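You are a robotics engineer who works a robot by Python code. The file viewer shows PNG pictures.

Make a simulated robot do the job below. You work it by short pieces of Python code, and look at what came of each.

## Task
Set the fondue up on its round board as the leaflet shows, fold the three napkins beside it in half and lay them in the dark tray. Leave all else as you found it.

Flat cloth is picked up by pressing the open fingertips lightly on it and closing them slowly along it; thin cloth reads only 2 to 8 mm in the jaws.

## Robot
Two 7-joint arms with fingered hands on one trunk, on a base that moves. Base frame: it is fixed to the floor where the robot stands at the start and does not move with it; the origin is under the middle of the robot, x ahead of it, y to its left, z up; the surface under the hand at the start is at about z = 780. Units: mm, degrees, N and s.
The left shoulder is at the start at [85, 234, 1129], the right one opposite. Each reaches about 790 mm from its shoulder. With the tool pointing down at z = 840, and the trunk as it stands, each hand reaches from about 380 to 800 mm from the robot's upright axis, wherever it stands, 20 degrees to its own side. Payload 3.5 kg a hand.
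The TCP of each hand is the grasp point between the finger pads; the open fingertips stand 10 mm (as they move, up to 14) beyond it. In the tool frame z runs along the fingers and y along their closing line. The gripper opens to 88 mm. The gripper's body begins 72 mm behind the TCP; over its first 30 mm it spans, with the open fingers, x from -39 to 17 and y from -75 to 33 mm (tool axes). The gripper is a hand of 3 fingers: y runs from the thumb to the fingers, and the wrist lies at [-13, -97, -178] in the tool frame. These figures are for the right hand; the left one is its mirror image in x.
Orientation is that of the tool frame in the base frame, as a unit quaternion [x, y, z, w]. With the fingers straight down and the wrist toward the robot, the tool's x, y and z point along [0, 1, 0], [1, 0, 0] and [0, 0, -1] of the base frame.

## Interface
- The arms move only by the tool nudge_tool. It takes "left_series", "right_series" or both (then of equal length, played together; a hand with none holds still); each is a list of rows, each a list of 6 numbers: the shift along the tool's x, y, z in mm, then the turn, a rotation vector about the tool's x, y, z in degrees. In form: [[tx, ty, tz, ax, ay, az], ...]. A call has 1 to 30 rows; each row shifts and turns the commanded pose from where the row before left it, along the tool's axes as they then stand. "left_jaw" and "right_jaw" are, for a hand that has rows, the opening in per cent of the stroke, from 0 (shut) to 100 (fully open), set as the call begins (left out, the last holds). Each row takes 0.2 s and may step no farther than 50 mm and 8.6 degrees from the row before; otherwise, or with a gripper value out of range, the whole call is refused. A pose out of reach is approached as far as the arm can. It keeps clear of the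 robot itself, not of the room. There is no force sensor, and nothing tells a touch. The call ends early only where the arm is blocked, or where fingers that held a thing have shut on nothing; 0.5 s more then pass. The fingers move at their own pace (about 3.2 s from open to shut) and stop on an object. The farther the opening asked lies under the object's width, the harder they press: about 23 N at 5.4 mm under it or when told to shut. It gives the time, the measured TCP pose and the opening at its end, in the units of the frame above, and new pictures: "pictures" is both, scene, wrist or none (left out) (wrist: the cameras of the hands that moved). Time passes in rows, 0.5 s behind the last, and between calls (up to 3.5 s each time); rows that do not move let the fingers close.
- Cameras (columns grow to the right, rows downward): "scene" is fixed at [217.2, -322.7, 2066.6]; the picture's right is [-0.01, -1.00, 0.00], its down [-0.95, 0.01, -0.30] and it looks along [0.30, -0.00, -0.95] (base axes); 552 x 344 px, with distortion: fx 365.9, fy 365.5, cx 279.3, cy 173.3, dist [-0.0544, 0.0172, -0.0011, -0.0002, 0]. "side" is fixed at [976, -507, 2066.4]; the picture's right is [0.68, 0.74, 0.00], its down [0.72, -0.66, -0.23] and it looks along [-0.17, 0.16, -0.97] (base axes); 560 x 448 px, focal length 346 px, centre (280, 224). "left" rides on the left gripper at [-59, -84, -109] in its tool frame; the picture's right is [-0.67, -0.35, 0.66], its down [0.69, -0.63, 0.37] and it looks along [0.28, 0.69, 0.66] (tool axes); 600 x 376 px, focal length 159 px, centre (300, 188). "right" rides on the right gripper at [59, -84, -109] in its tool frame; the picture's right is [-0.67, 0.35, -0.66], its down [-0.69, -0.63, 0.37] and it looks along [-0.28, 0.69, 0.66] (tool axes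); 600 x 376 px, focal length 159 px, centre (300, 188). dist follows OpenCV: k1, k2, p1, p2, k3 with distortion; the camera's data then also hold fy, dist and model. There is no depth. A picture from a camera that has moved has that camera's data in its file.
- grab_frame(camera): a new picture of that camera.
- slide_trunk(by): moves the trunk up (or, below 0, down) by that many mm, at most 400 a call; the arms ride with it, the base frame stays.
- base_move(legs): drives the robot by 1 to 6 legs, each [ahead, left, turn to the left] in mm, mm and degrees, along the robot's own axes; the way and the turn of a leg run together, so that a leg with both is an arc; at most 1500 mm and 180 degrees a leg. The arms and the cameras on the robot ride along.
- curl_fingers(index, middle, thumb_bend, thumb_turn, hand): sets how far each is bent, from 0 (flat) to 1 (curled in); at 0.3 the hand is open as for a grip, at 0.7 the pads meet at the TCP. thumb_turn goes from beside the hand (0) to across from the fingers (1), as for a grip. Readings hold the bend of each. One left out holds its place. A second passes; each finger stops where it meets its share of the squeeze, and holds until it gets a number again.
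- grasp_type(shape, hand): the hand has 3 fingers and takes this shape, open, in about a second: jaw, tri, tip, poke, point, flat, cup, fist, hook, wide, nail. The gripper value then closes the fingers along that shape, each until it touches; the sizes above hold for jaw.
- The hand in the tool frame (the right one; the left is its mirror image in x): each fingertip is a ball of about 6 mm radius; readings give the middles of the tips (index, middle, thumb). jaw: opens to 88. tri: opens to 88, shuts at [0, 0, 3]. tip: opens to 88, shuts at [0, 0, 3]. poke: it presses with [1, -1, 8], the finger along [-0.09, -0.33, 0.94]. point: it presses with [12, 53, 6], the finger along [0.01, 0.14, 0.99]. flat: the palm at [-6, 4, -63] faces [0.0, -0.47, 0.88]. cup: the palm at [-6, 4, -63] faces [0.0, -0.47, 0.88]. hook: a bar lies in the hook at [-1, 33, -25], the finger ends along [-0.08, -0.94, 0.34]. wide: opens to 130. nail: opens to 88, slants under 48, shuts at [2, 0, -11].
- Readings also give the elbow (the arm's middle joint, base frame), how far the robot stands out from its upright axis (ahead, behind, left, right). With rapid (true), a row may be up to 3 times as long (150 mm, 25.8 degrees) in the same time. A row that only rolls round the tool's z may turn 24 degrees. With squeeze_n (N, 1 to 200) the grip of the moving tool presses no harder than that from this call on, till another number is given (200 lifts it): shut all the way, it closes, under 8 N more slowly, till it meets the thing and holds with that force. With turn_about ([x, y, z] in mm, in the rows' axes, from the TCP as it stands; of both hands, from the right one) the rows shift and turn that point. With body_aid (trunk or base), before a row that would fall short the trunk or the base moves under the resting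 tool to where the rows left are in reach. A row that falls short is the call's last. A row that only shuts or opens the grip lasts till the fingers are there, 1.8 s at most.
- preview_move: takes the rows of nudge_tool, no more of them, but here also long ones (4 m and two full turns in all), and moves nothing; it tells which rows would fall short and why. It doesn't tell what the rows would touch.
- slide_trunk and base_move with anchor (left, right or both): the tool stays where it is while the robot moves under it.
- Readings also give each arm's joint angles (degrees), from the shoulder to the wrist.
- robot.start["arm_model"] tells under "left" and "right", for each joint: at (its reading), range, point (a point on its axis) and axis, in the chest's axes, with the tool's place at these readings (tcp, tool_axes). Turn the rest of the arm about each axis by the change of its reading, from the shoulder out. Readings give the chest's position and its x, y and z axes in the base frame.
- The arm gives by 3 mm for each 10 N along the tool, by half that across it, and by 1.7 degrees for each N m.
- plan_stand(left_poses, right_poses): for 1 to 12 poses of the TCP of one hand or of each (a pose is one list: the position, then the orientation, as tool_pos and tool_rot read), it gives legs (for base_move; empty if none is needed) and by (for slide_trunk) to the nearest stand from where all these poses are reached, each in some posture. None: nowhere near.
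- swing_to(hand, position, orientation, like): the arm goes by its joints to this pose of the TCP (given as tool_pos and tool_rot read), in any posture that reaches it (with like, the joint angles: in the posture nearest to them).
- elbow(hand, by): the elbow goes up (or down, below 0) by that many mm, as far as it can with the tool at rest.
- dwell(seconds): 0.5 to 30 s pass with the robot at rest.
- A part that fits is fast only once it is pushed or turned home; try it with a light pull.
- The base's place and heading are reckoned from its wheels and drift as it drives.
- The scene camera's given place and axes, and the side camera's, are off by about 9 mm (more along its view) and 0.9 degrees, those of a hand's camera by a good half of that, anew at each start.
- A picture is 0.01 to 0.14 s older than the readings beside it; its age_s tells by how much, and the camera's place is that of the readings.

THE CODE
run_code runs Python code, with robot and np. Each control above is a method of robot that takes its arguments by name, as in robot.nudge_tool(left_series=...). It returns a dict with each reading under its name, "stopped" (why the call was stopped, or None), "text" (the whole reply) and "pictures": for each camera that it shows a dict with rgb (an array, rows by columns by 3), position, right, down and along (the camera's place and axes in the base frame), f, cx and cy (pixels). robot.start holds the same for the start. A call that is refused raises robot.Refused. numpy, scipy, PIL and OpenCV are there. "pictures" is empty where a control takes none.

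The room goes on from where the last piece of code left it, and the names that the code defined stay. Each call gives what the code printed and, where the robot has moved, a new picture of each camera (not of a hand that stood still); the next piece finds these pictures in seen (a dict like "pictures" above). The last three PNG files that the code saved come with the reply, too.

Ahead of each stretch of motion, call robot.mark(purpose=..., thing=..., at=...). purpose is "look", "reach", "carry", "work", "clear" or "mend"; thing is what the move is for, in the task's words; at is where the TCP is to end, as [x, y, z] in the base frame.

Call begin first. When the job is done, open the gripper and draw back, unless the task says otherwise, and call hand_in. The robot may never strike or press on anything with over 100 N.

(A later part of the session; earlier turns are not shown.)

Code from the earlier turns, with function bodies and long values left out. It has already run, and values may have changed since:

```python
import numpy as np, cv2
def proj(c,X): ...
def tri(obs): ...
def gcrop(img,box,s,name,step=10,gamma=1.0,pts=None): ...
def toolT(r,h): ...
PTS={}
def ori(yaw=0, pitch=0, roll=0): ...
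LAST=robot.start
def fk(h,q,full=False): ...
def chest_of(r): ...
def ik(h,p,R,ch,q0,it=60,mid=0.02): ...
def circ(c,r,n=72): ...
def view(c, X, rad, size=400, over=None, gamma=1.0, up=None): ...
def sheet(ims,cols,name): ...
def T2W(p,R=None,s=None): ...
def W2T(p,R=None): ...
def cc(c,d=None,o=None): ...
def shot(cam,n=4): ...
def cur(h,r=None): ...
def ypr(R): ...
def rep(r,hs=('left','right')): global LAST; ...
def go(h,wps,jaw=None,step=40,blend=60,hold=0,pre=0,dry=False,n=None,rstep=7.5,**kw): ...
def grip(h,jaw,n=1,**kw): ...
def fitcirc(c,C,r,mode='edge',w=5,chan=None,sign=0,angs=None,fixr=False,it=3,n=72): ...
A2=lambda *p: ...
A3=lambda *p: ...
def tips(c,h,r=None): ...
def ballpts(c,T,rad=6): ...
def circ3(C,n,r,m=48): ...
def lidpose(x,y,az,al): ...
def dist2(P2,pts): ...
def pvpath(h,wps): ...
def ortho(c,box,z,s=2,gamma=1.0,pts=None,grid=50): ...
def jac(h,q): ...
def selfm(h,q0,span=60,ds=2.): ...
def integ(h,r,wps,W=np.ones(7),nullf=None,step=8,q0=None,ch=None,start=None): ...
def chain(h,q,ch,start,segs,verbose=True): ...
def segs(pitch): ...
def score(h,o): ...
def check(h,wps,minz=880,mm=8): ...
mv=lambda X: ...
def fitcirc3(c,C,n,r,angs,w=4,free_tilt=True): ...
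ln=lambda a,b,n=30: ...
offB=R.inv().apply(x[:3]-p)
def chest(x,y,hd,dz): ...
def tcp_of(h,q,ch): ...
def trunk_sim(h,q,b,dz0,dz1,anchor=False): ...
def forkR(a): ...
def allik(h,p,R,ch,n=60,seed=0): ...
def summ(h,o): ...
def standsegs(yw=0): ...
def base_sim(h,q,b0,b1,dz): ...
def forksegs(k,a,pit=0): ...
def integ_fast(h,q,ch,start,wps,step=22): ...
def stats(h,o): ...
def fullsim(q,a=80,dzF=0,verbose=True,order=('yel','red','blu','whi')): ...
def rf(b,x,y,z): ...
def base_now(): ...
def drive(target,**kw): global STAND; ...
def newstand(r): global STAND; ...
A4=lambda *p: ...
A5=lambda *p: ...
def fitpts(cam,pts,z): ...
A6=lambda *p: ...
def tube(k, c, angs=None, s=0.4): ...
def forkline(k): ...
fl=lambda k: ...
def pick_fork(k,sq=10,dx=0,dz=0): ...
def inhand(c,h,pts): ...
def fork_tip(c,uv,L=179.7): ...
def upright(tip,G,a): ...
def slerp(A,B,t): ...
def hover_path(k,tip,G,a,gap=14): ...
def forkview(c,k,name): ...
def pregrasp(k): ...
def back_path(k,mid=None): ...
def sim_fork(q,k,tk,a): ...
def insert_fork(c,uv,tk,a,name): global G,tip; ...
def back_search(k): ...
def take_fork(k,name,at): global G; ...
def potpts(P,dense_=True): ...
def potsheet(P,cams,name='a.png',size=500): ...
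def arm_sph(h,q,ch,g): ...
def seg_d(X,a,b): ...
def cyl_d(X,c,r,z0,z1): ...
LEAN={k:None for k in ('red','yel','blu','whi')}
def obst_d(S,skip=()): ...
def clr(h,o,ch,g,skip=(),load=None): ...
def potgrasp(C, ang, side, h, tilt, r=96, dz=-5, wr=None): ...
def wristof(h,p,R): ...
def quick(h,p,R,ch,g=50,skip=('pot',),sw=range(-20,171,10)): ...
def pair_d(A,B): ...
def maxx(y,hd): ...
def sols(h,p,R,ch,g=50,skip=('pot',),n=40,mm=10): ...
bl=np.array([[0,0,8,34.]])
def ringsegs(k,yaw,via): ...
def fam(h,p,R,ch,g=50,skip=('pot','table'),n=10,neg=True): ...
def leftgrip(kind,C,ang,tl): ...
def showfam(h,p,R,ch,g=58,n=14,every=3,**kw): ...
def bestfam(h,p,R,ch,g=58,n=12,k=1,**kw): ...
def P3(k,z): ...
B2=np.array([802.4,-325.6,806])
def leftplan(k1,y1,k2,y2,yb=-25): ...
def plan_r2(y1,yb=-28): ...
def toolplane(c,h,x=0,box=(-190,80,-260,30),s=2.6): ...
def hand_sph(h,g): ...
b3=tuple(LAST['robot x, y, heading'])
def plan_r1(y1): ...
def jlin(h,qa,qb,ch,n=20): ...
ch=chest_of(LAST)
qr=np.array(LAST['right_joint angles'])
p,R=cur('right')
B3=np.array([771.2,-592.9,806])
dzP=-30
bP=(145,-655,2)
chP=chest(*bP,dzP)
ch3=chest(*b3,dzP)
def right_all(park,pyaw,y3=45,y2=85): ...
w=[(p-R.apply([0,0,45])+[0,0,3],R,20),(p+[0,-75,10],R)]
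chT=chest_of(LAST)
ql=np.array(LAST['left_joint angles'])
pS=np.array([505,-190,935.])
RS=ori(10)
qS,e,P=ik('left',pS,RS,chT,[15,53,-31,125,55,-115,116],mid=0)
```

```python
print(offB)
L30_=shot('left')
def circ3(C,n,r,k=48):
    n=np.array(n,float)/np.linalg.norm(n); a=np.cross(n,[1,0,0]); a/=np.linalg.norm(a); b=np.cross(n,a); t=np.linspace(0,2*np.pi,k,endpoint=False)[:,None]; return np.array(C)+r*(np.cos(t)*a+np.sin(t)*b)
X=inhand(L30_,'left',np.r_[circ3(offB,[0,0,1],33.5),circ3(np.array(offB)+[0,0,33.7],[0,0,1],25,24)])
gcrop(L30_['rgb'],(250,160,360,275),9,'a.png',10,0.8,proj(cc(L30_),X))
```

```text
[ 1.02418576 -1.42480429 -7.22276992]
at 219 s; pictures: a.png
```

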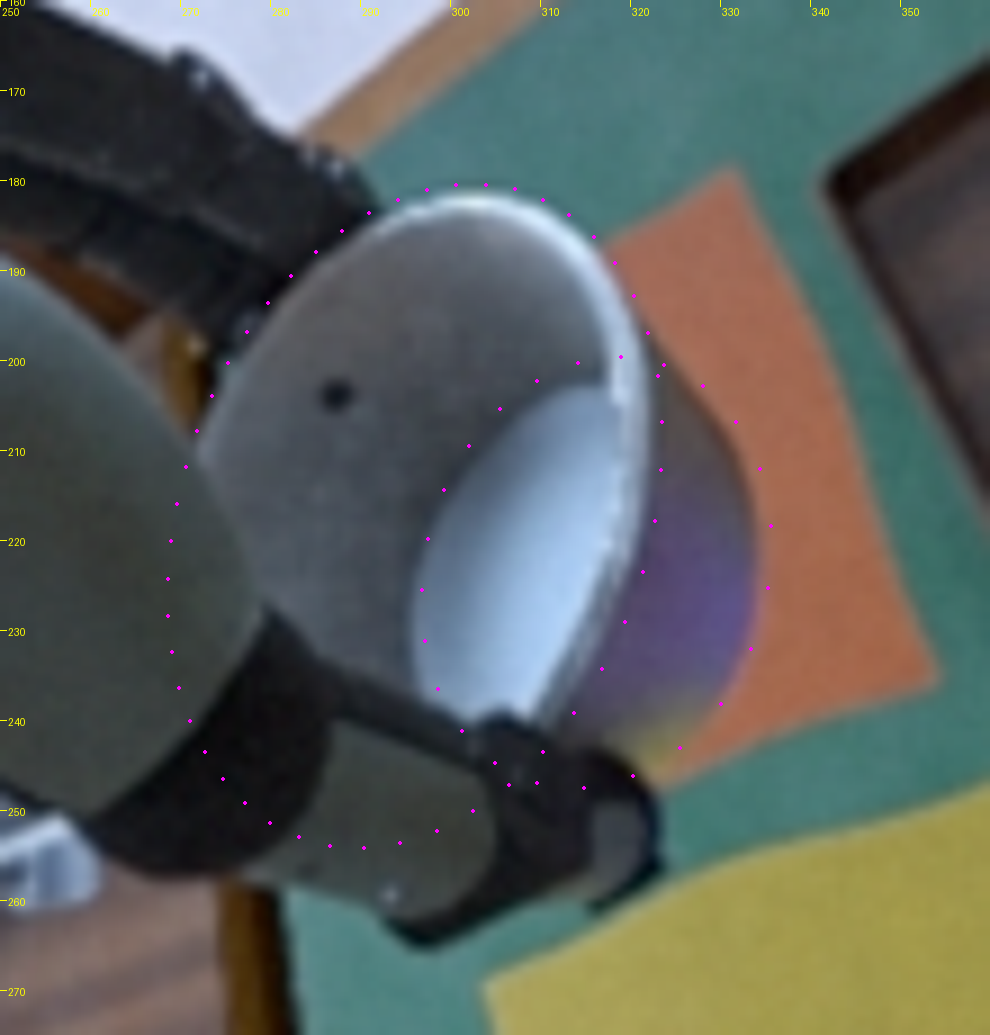

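```python
def swing(h,p,R,like):
    pt,Rt=W2T(np.array(p,float),R)
    r=robot.swing_to(hand=h,position=[float(x) for x in pt],orientation=[float(x) for x in Rt.as_quat()],like=[float(x) for x in like]); rep(r,(h,)); return r
r=swing('left',pS,RS,qS); print(r['text'][-400:])
R1=ori(15); t=P3('r1',825)-R1.apply([offB[0],offB[1],0])
w=[(np.array([470,-300,875.]),R1,50),(t+[0,0,22],R1)]
print(check('left',w+[(t,R1)]), clr('left',integ('left',LAST,w+[(t,R1)]),chest_of(LAST),60,skip=('table',),load=bl)); go('left',w+[(t,R1)],dry=True)
```

```text
t 221.1 stopped: None
left [ 505.4 -190.6  934.9] ypr [10.2  0.   0.2] gap 58.9 q [15.6, 53.1, -27.7, 126.8, 56.2, -116.0, 114.7] elbow [300.0, 66.0, 1072.0]
.5, 24.1, 2.8], [0.6, -24.5, 3.3]]
right_joint angles: [50.7, 20.3, -4.5, 52.0, 128.3, -67.5, 24.6]
right_elbow: [177.0, -713.0, 1090.0]
trunk travel left (down, up): [-327.0, 127.0]
robot x, y, heading: [24.2, -325.0, -21.3]
stands out: [700.0, 260.0, 540.0, 360.0]
chest position: [11.3, -323.5, 1252.3]
chest axes: [[0.9301, -0.3644, -0.0469], [0.3647, 0.9311, -0.0004], [0.0438, -0.0167, 0.9989]]
model: q [27, 24, -50, 100, 38, -120, 131] elb [308, -83, 1002] | elb min z 1001 y -82..58 | marg [82, 47, 97, 18, 108, 35, 41] | min|j6| 118
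True {'stand': 4, 'fred': 35, 'fyel': 103, 'fwhi': 194}
7 rows; every row is in reach
left fingertips at the last pose, as now bent (base frame): [[506.0, -346.0, 821.0], [496.0, -334.0, 822.0], [435.0, -359.0, 823.0]]
at 221 s; pictures: scene, left, side
```

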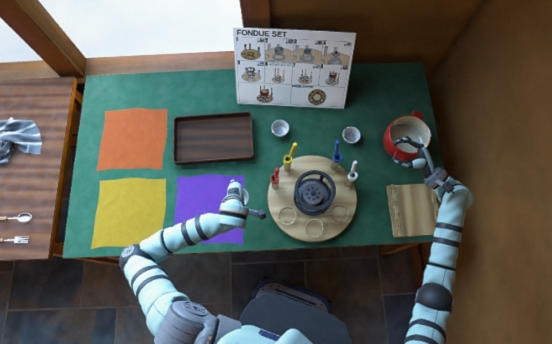

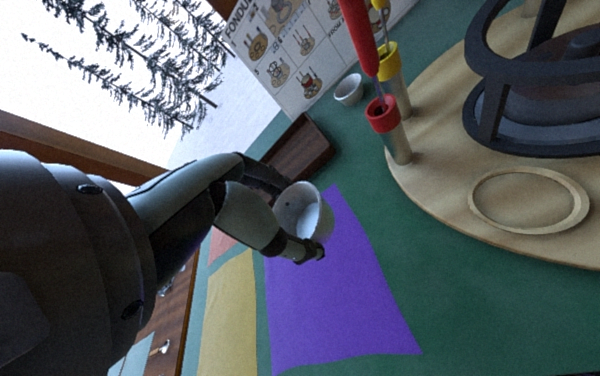

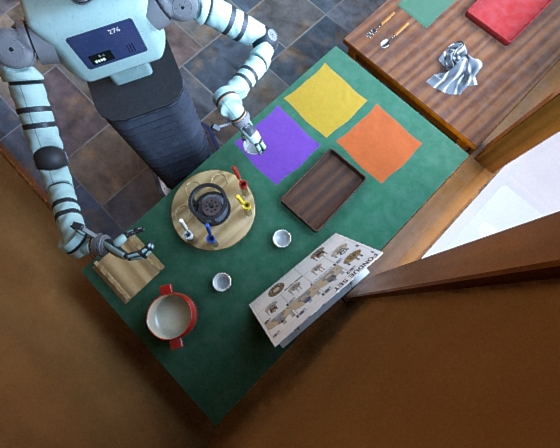

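```python
L31_=shot('left')
X=np.r_[circ(PTS['r1'],33.3,48),circ(PTS['r1'],28.5,48),circ([536.5,-439,896],70,90)]
gcrop(L31_['rgb'],(440,20,600,260),4.5,'a.png',20,0.8,proj(cc(L31_),X))
for yw in (15,22):
    S,nf=hand_sph('left',72); H=np.c_[t+ori(yw).apply(S[:,:3]),S[:,3]]; d=cyl_d(H[:,:3],[536.5,-439],70,799,897)-H[:,3]; i=np.argsort(d)[:3]; print(yw,d[i].round(),S[i].round())
```

```text
15 [19. 19. 20.] [[ -8.  31. -57.   8.]
 [ -9.  23. -72.   8.]
 [ -8.  39. -43.   8.]]
22 [22. 23. 24.] [[ -9.  23. -72.   8.]
 [ -8.  31. -57.   8.]
 [ -8.  39. -43.   8.]]
at 221 s; pictures: a.png
```

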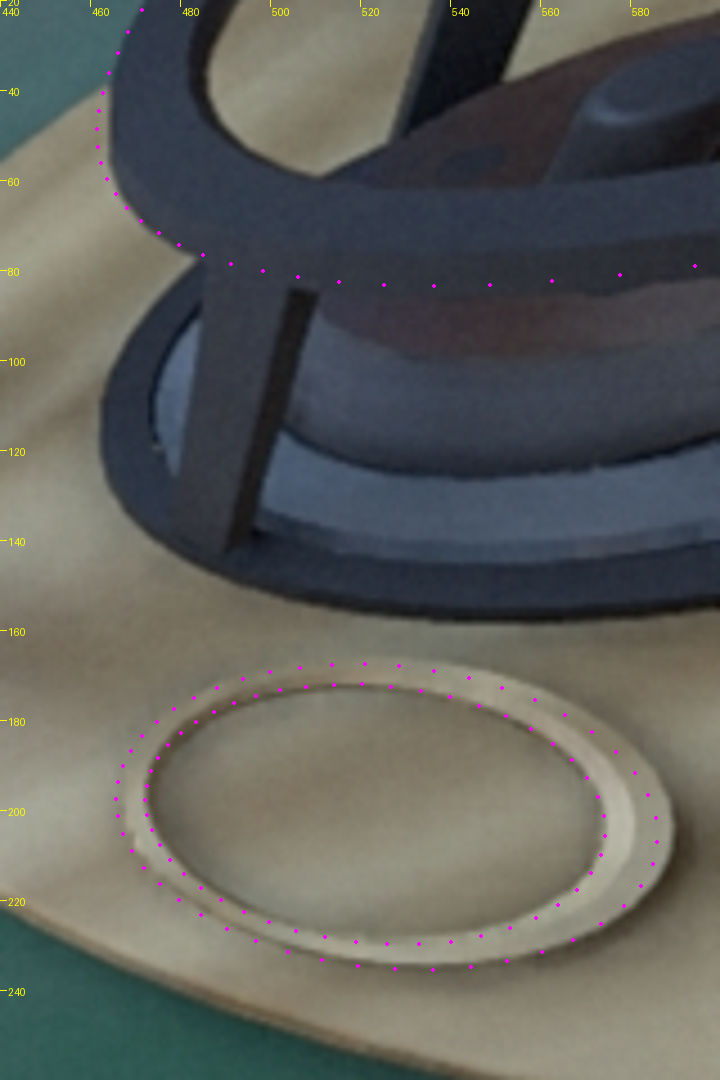

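```python
R1=ori(18); t=P3('r1',825)-R1.apply([offB[0],offB[1],0])
w=[(np.array([468,-300,872.]),R1,50),(t+[0,0,20],R1)]
if check('left',w+[(t,R1)]):
    go('left',w,step=35)
    L32_=shot('left')
    X=np.r_[circ(PTS['r1'],33.3,48),circ(PTS['r1'],28.5,48),inhand(L32_,'left',np.r_[circ3(offB,[0,0,1],33.5),circ3(np.array(offB)+[0,0,33.7],[0,0,1],25,24)])]
    gcrop(L32_['rgb'],(260,165,370,280),9,'a.png',10,0.8,proj(cc(L32_),X))
```

```text
model: q [27, 23, -50, 99, 39, -122, 134] elb [306, -88, 1000] | elb min z 998 y -88..58 | marg [82, 46, 97, 18, 108, 32, 38] | min|j6| 118
t 223.0 stopped: None
left [ 469.9 -347.9  846.4] ypr [17.5 -0.1 -0.2] gap 58.6 q [25.9, 23.0, -46.8, 103.9, 40.1, -126.6, 132.9] elbow [301.0, -87.0, 998.0]
at 223 s; pictures: scene, left, side, a.png
```

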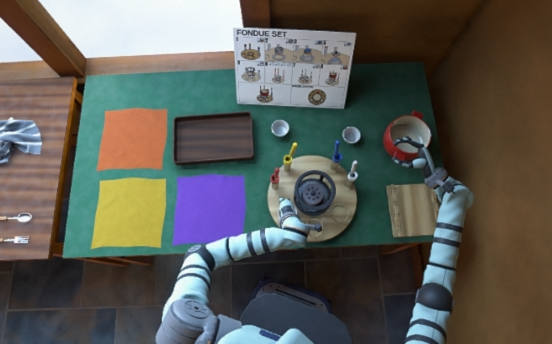

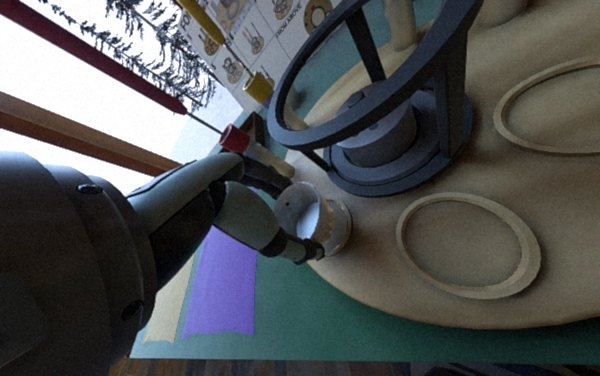

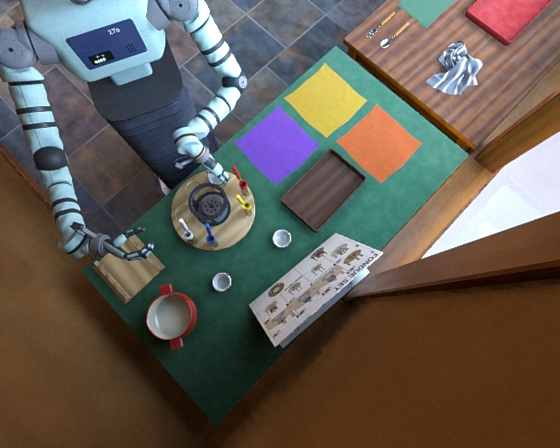

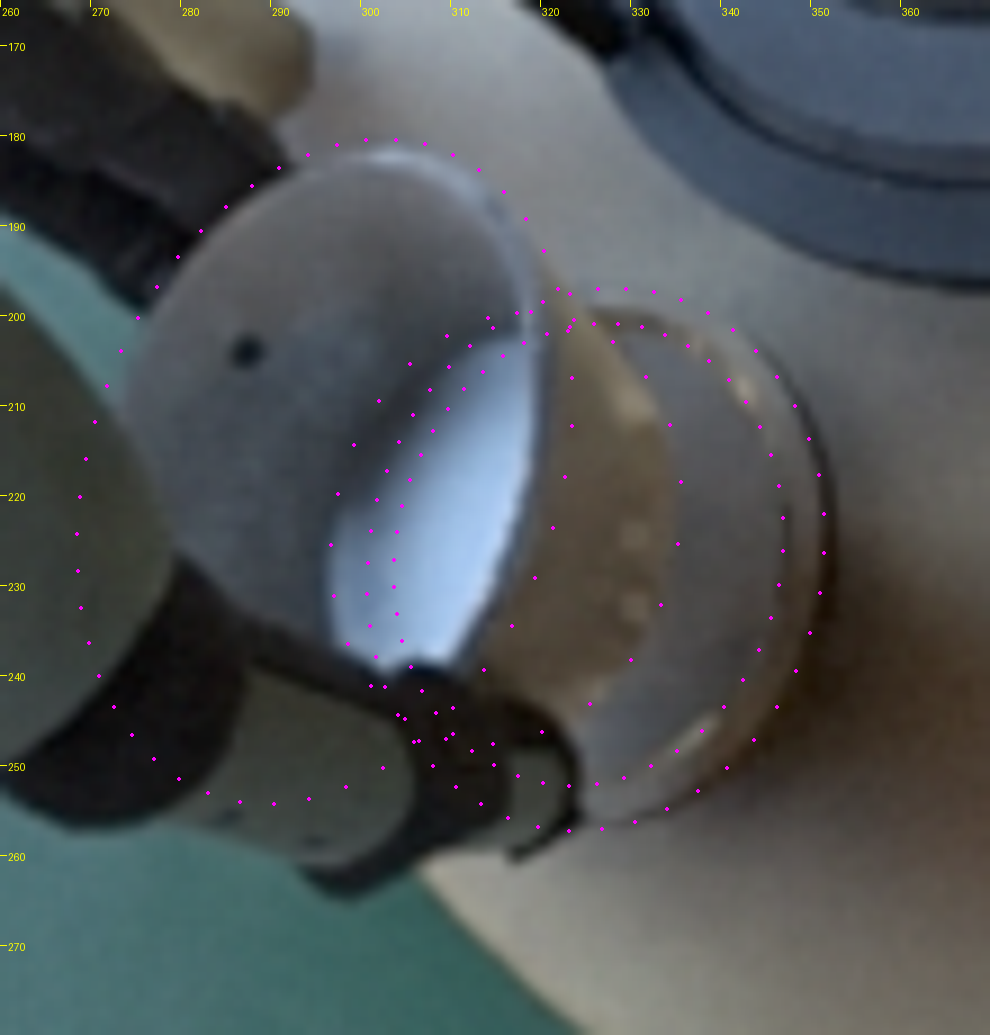

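```python
t2=t+[-0.6,-0.5,0.2]
go('left',[(t2,R1)],step=14)
robot.mark(purpose='clear',thing='first bowl',at=[469,-347,870])
grip('left',78)
L33_=shot('left')
X=np.r_[circ(PTS['r1'],33.3,48),circ(P3('r1',832.7),33.5,48)]
gcrop(L33_['rgb'],(260,165,370,280),9,'a.png',10,0.8,proj(cc(L33_),X))
```

```text
t 224.1 stopped: None
left [ 469.9 -348.7  825.4] ypr [18.  -0.  -0.2] gap 58.6 q [26.0, 23.0, -49.0, 100.3, 37.3, -121.8, 132.9] elbow [301.0, -88.0, 998.0]
t 225.6 stopped: None
left [ 470.  -348.5  824.9] ypr [18.  -0.1 -0.2] gap 77.1 q [26.0, 23.0, -49.0, 100.3, 37.3, -121.7, 132.8] elbow [301.0, -87.0, 998.0]
[[-4.4, 43.6, 4.0], [10.2, 45.1, 3.3], [-0.5, -45.7, 3.2]]
at 226 s; pictures: scene, left, side, a.png
```

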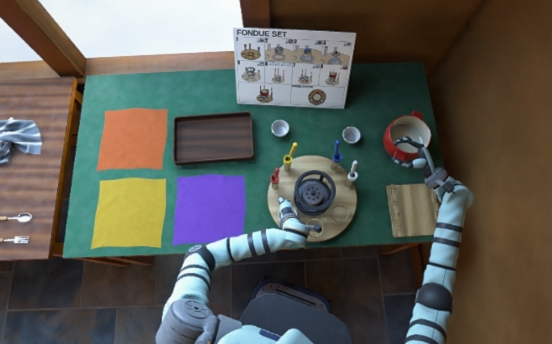

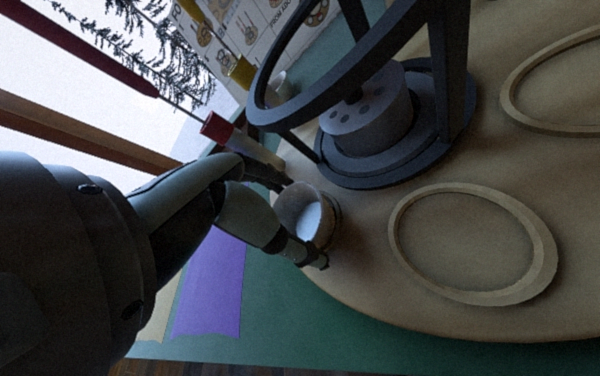

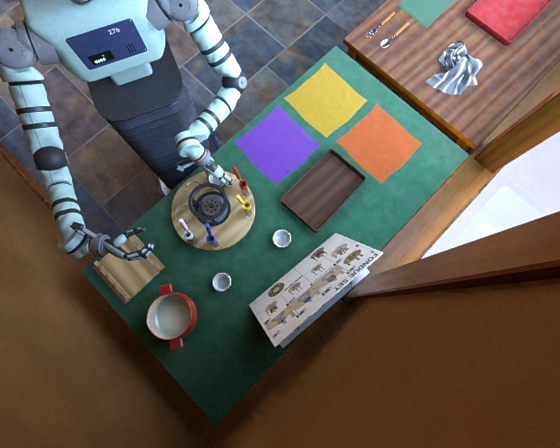

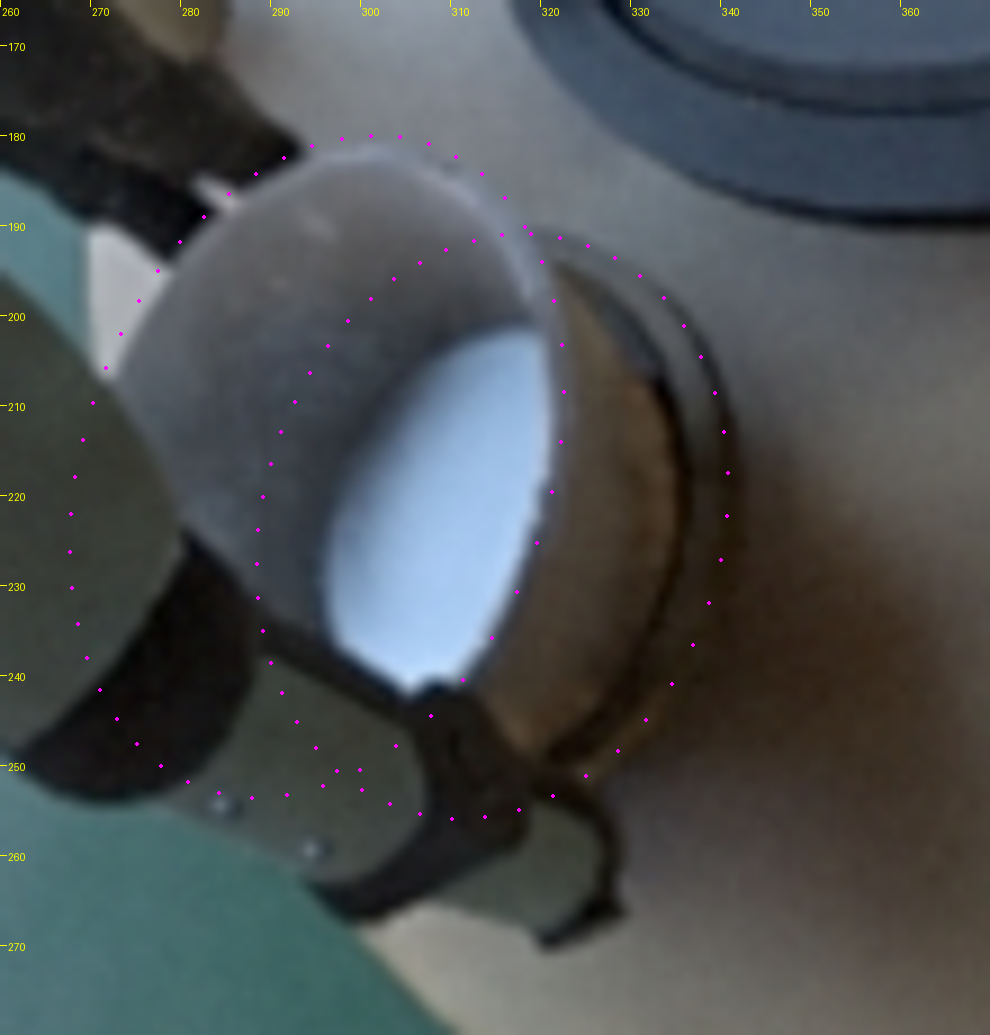

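```python
chT=chest_of(LAST); p,R=cur('left'); yb=-25
wl=[(p+[0,4,45],R,20),(np.array([490,-250,900.]),ori(12),60),(np.array([600,-170,980.]),ori(-5),80),(np.array([745,-265,1040.]),ori(yb))]
q,s_,o=chain('left',LAST['left_joint angles'],chT,(p,R),[('out',wl)]); print(clr('left',o,chT,78,skip=('table',)))
q,o=trunk_sim('left',q,b3,130,-30); print(q.round(),o[-1][1].round()); s_=tcp_of('left',q,ch3); print(s_[0])
for sg in [('b2',[(B2+[-5,5,45],ori(yb),25),(B2,ori(yb))]),('r3',[(B2+[0,0,50],ori(yb),30),([775,-285,1115],ori(yb),70),([485,-510,1115],ori(-35),60),(P3('r3',900),ori(-35),50),(P3('r3',825),ori(-35))])]:
    q,s_,o=chain('left',q,ch3,s_,[sg]); print(clr('left',o,ch3,80,skip=('table',),load=np.array([[0,0,8,28.]])))
```

```text
out q [57, 45, -28, 66, 73, -81, 37] elb [428, -58, 1162] | elb min z 993 y -89..64 | marg [86, 45, 99, 23, 91, 31, 39] | min|j6| 81
{'stand': 18, 'fred': 26, 'fyel': 88, 'leaflet': 158}
[ 58.  56. -21.  87.  78. -90.  50.] [460. -21. 991.]
[ 746.76435981 -262.27837961  915.26454327]
   b2 q [67, 38, -29, 54, 64, -71, 33] elb [477, -121, 970] | elb min z 969 y -120..-27 | marg [103, 61, 118, 52, 87, 75, 123] | min|j6| 70
{'fyel': 5, 'fred': 24, 'leaflet': 62, 'stand': 95}
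   r3 q [73, 27, -61, 107, 66, -108, 105] elb [468, -192, 959] | elb min z 959 y -202..-98 | marg [65, 50, 86, 34, 49, 34, 58] | min|j6| 72
{'fyel': 3, 'stand': 11, 'fwhi': 29, 'fred': 39}
at 226 s; pictures: none, as the robot has not moved
```

```python
go('left',[wl[0]]+wl[1:],step=42,dry=True)
robot.mark(purpose='reach',thing='second bowl',at=B2.round().tolist())
r=go('left',wl,jaw=None,step=42)
if r and not r['stopped']:
    r=robot.slide_trunk(by=-160); rep(r); print(r['trunk travel left (down, up)'],chest_of(r))
    L34_=shot('left'); C34_=shot('scene',6); S34_=shot('side',6)
    X=circ([802.4,-325.6,813.7],33.5,48); uv=proj(cc(L34_),X); u0,v0=uv.mean(0).astype(int)
    gcrop(L34_['rgb'],(u0-50,v0-50,u0+50,v0+50),8,'a.png',10,0.8,uv)
    ims=[view(c,[580,-430,950],200,700,over=[np.array([[*PTS[k][:2],z] for z in (910,975,1040)]) for k in LEAN]+[circ(P3('r1',832.7),33.5,24)]) for c in (C34_,S34_)]
    sheet([i[0] for i in ims],2,'b.png'); VF=[i[1] for i in ims]
```

```text
13 rows; every row is in reach
left fingertips at the last pose, as now bent (base frame): [[785.0, -293.0, 1036.0], [792.0, -280.0, 1037.0], [706.0, -250.0, 1039.0]]
t 228.9 stopped: None
left [ 744.5 -263.7 1041.2] ypr [-24.6  -0.2   0.3] gap 76.8 q [57.0, 45.3, -28.7, 66.0, 73.2, -81.2, 37.4] elbow [429.0, -59.0, 1166.0]
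t 231.4 stopped: None
left [ 743.8 -263.7  883. ] ypr [-24.6  -0.2   0.3] gap 76.8 q [57.3, 55.2, -23.7, 85.3, 77.2, -88.7, 48.6] elbow [459.0, -29.0, 984.0]
right [ 582.4 -646.2  967.2] ypr [-11.3   3.4  90.1] gap 34.2 q [48.4, 25.5, -3.4, 76.7, 120.6, -61.5, 37.7] elbow [176.0, -743.0, 877.0]
[-167.0, 287.0] (array([  60.4, -343. , 1085.9]), array([[ 0.9083,  0.3647,  0.2049],
       [-0.3559,  0.9311, -0.0799],
       [-0.22  , -0.0003,  0.9755]]))
at 231 s; pictures: scene, right, left, side, a.png, b.png
```

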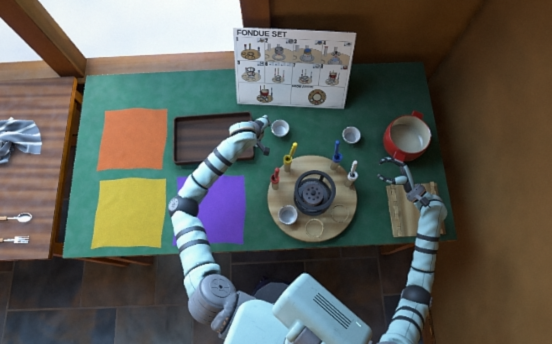

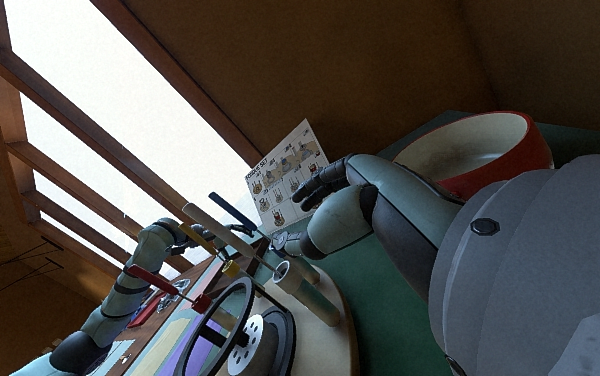

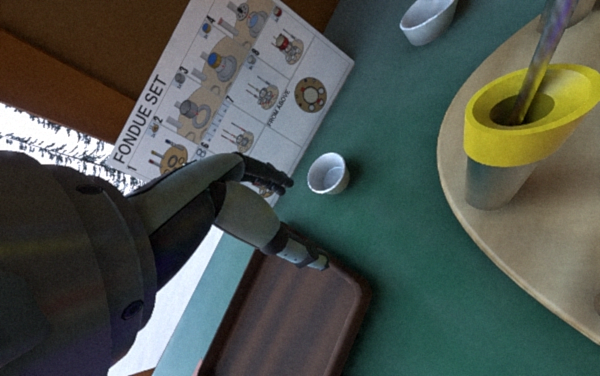

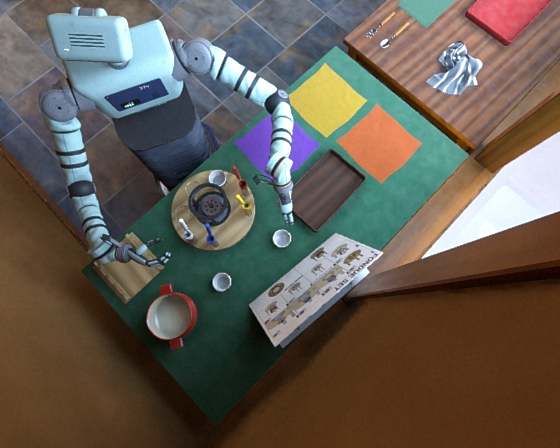

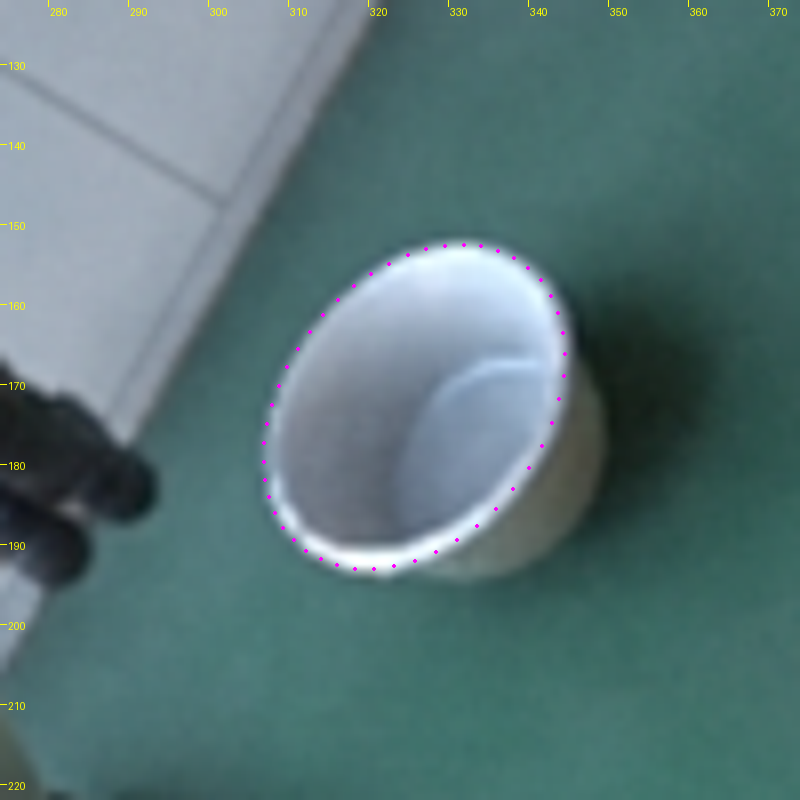

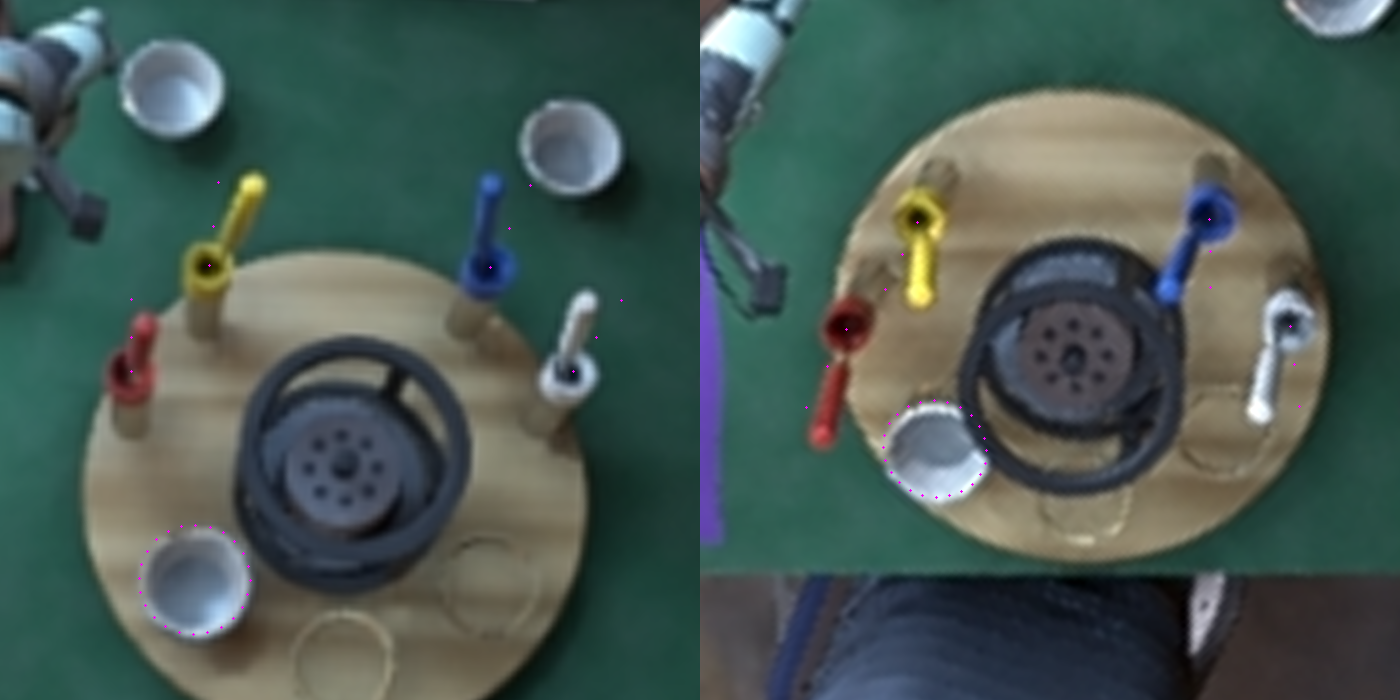

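```python
for k,a,b in (('red',(146,323),(123,435)),('yel',(254,184),(221,297)),('blu',(492,183),(468,294)),('whi',(586,302),(561,411))):
    X,e=tri([(VF[0],a),(VF[1],b)]); print(k,X.round(1),e,(X-PTS[k]).round()); LEAN[k]=np.array([X[0],X[1],1035.])
ch3=chest_of(LAST); Rb=ori(yb); tb=B2-Rb.apply([0,0,0])
w=[(tb+[-4,3,42],Rb,25),(tb,Rb)]
ok=check('left',w); print(clr('left',integ('left',LAST,w),ch3,88,skip=('table',)))
if ok:
    go('left',w,jaw=88,step=28)
    grip('left',0,squeeze_n=10)
    L35_=shot('left')
    X=inhand(L35_,'left',circ3(offB,[0,0,1],33.5)); gcrop(L35_['rgb'],(250,160,360,275),8,'a.png',10,0.8,proj(cc(L35_),X))
```

```text
red [ 561.5 -314.3 1043.1] [[0.7, 0.2], [-0.7, -0.2]] [-14.  -9. 133.]
yel [ 641.  -369.2 1044.9] [[0.4, 0.1], [-0.5, -0.1]] [ -2. -19. 135.]
blu [ 646.1 -497.7 1046.5] [[0.4, 0.1], [-0.5, -0.1]] [ -2.  22. 137.]
whi [ 581.4 -547.7 1042.4] [[0.3, 0.1], [-0.3, -0.1]] [ -2.  20. 133.]
model: q [67, 39, -30, 55, 65, -71, 34] elb [479, -122, 972] | elb min z 971 y -122..-35 | marg [102, 62, 117, 53, 88, 76, 123] | min|j6| 70
{'fyel': 21, 'fred': 53, 'leaflet': 58, 'stand': 95}
t 233.4 stopped: None
left [ 803.4 -326.4  803.9] ypr [-25.1   0.2   0. ] gap 87.9 q [66.5, 38.8, -29.3, 55.0, 64.5, -70.3, 32.4] elbow [477.0, -123.0, 970.0]
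t 235.5 stopped: None
left [ 803.5 -326.4  803.6] ypr [-25.1   0.2   0. ] gap 52.5 q [66.5, 38.8, -29.3, 55.0, 64.5, -70.3, 32.4] elbow [477.0, -123.0, 970.0]
[[-5.3, 34.6, 3.2], [8.8, 33.1, 3.1], [0.0, -30.1, 3.2]]
at 236 s; pictures: scene, left, side, a.png
```

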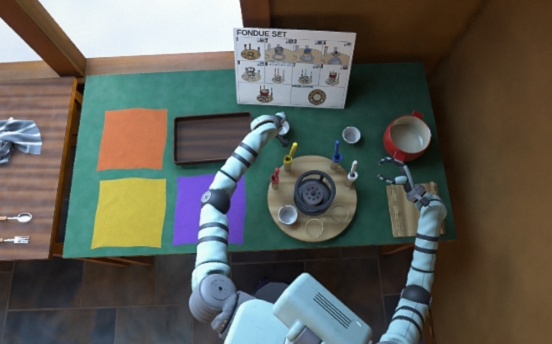

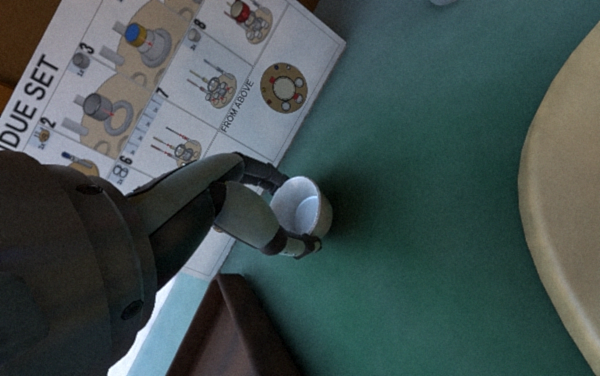

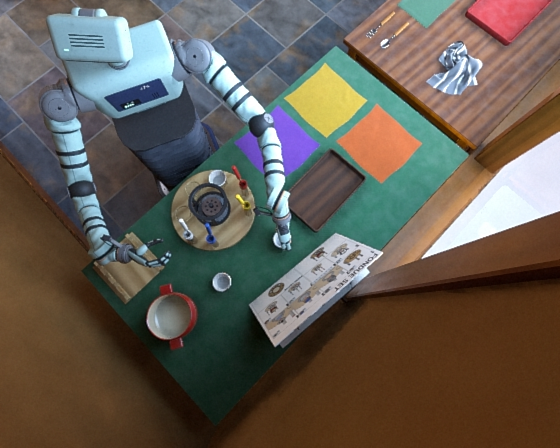

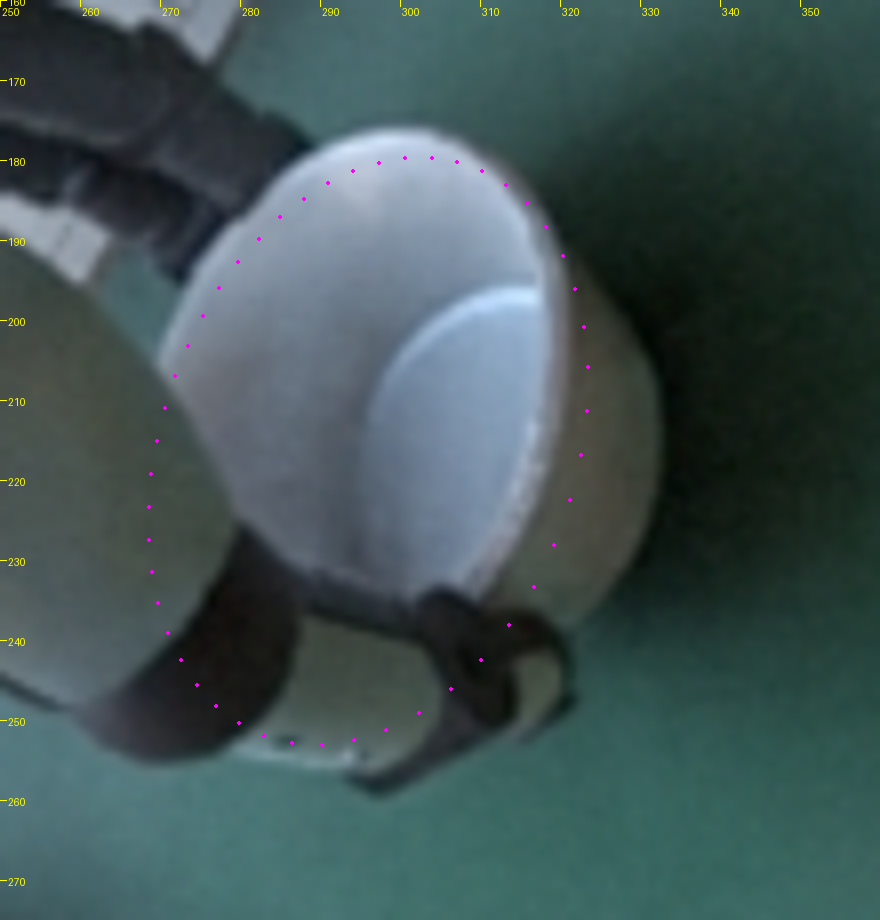

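```python
for k in LEAN: LEAN[k][2]=1039
def bowl_off(c,h,C,angs):
    Cc,rr,uv,q=fitcirc(c,C,33.3,angs=angs,fixr=True,w=5); p,R=T2W(*toolT(c['rd'],h),s=c['stand']); off=R.inv().apply(Cc-p); print(Cc.round(1),q,off.round(1)); return off,Cc
off2,Cc=bowl_off(L35_,'left',[804,-327,813.7],np.arange(-170,40,6))
gcrop(L35_['rgb'],(250,160,360,275),8,'a.png',10,0.8,proj(cc(L35_),circ(Cc,33.3,48)))
p,R=cur('left'); R3=ori(-35); t3=P3('r3',799+33.7)-R3.apply(off2); print(t3)
w=[(p+[0,0,50],R,30),(np.array([775,-285,1120.]),R,70),(np.array([480,-520,1120.]),R3,60),(t3+[0,0,90],R3,50),(t3+[0,0,20],R3)]
print(check('left',w+[(t3,R3)]),clr('left',integ('left',LAST,w+[(t3,R3)]),ch3,53,skip=('table',),load=np.array([[0,0,6,30.]]))); go('left',w+[(t3,R3)],dry=True,step=45)
```

```text
[ 805.  -326.7  813.7] (35, 0.55) [  0.4   1.5 -10.1]
[ 473.9239301  -533.64856892  822.60429961]
model: q [73, 28, -62, 107, 67, -109, 106] elb [472, -196, 963] | elb min z 963 y -212..-102 | marg [63, 51, 85, 34, 48, 34, 57] | min|j6| 72
True {'stand': 14, 'fyel': 24, 'fred': 47, 'fwhi': 48}
23 rows; every row is in reach
left fingertips at the last pose, as now bent (base frame): [[498.0, -560.0, 820.0], [506.0, -548.0, 820.0], [449.0, -518.0, 820.0]]
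at 236 s; pictures: scene, side, a.png
```

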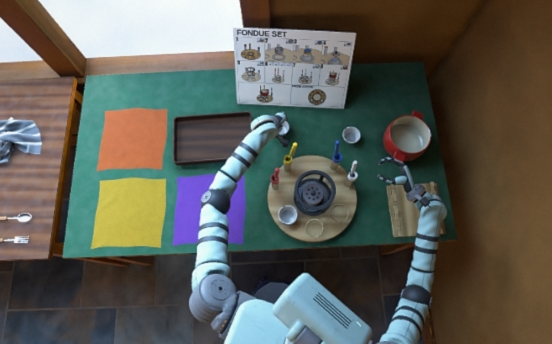

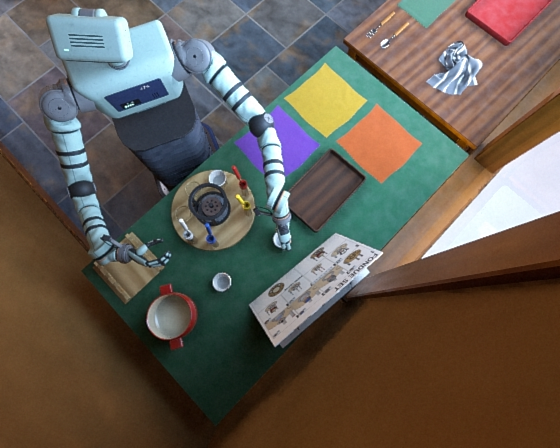

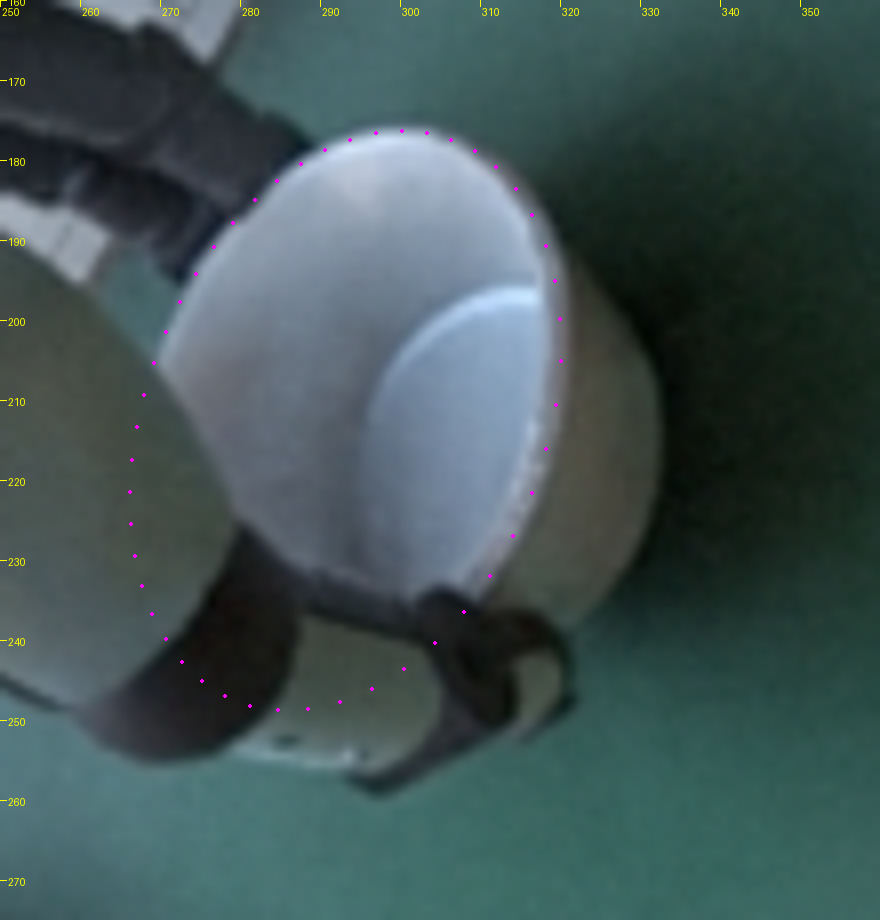

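```python
robot.mark(purpose='carry',thing='second bowl',at=t3.round().tolist())
go('left',w,step=45); print(LAST['left_fingertips'])
L36_=shot('left')
X=np.r_[circ(PTS['r3'],33.3,48),circ(PTS['r3'],28.5,48),inhand(L36_,'left',np.r_[circ3(off2,[0,0,1],33.3),circ3(np.array(off2)+[0,0,33.7],[0,0,1],25,24)])]
gcrop(L36_['rgb'],(255,160,365,275),9,'a.png',10,0.8,proj(cc(L36_),X))
```

```text
t 240.6 stopped: None
left [ 472.3 -535.   842.3] ypr [-35.    0.1   0.1] gap 52.5 q [74.7, 28.5, -61.1, 109.9, 69.9, -111.2, 107.5] elbow [475.0, -196.0, 973.0]
[[-4.6, 32.8, 3.3], [8.8, 33.1, 3.1], [0.1, -31.7, 2.7]]
at 241 s; pictures: scene, left, side, a.png
```

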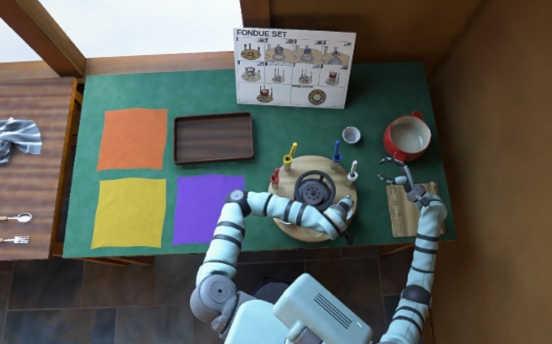

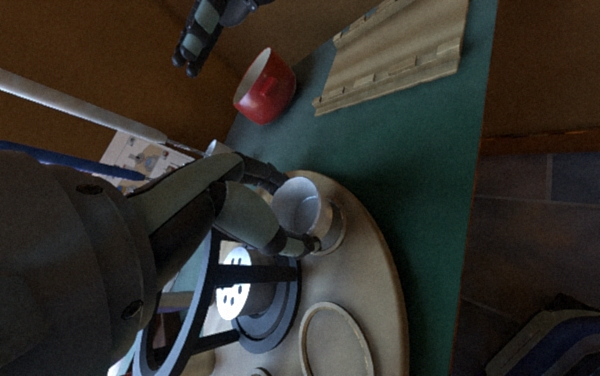

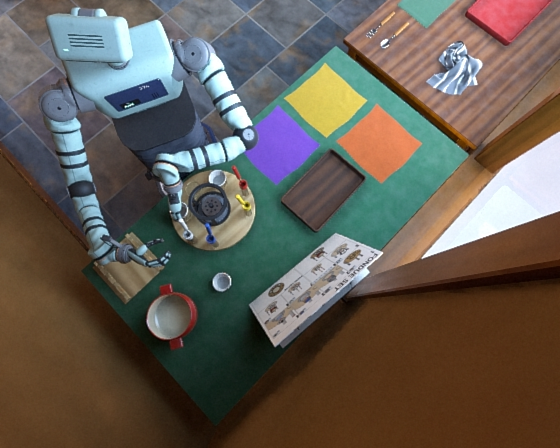

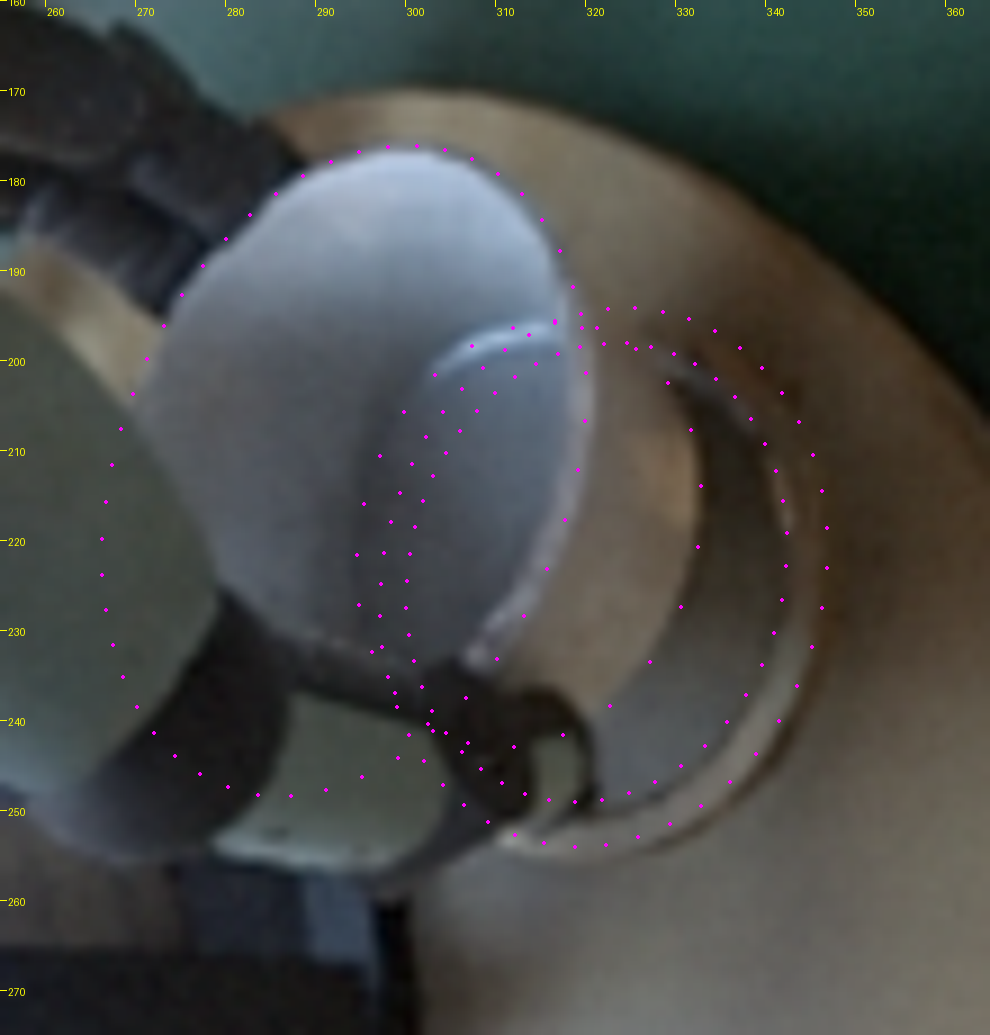

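```python
t4=t3+R3.apply([-0.3,-1.0,0])
go('left',[(t4+[0,0,10],R3,3),(t4,R3)],step=12)
robot.mark(purpose='clear',thing='second bowl',at=[474,-534,900])
grip('left',80)
L37_=shot('left')
X=np.r_[circ(PTS['r3'],33.3,48),circ(P3('r3',832.7),33.5,48)]
gcrop(L37_['rgb'],(255,160,365,275),9,'a.png',10,0.7,proj(cc(L37_),X))
```

```text
t 241.7 stopped: None
left [ 473.5 -533.   823.5] ypr [-35.    0.1   0.1] gap 52.5 q [72.6, 28.5, -62.3, 109.1, 66.2, -108.5, 106.0] elbow [471.0, -191.0, 962.0]
t 242.9 stopped: None
left [ 473.5 -533.   823.2] ypr [-35.    0.1   0.1] gap 80.9 q [72.6, 28.5, -62.3, 109.1, 66.2, -108.5, 106.0] elbow [471.0, -191.0, 962.0]
[[-5.1, 44.1, 4.2], [9.8, 45.8, 2.7], [0.2, -45.9, 2.3]]
at 243 s; pictures: scene, left, side, a.png
```

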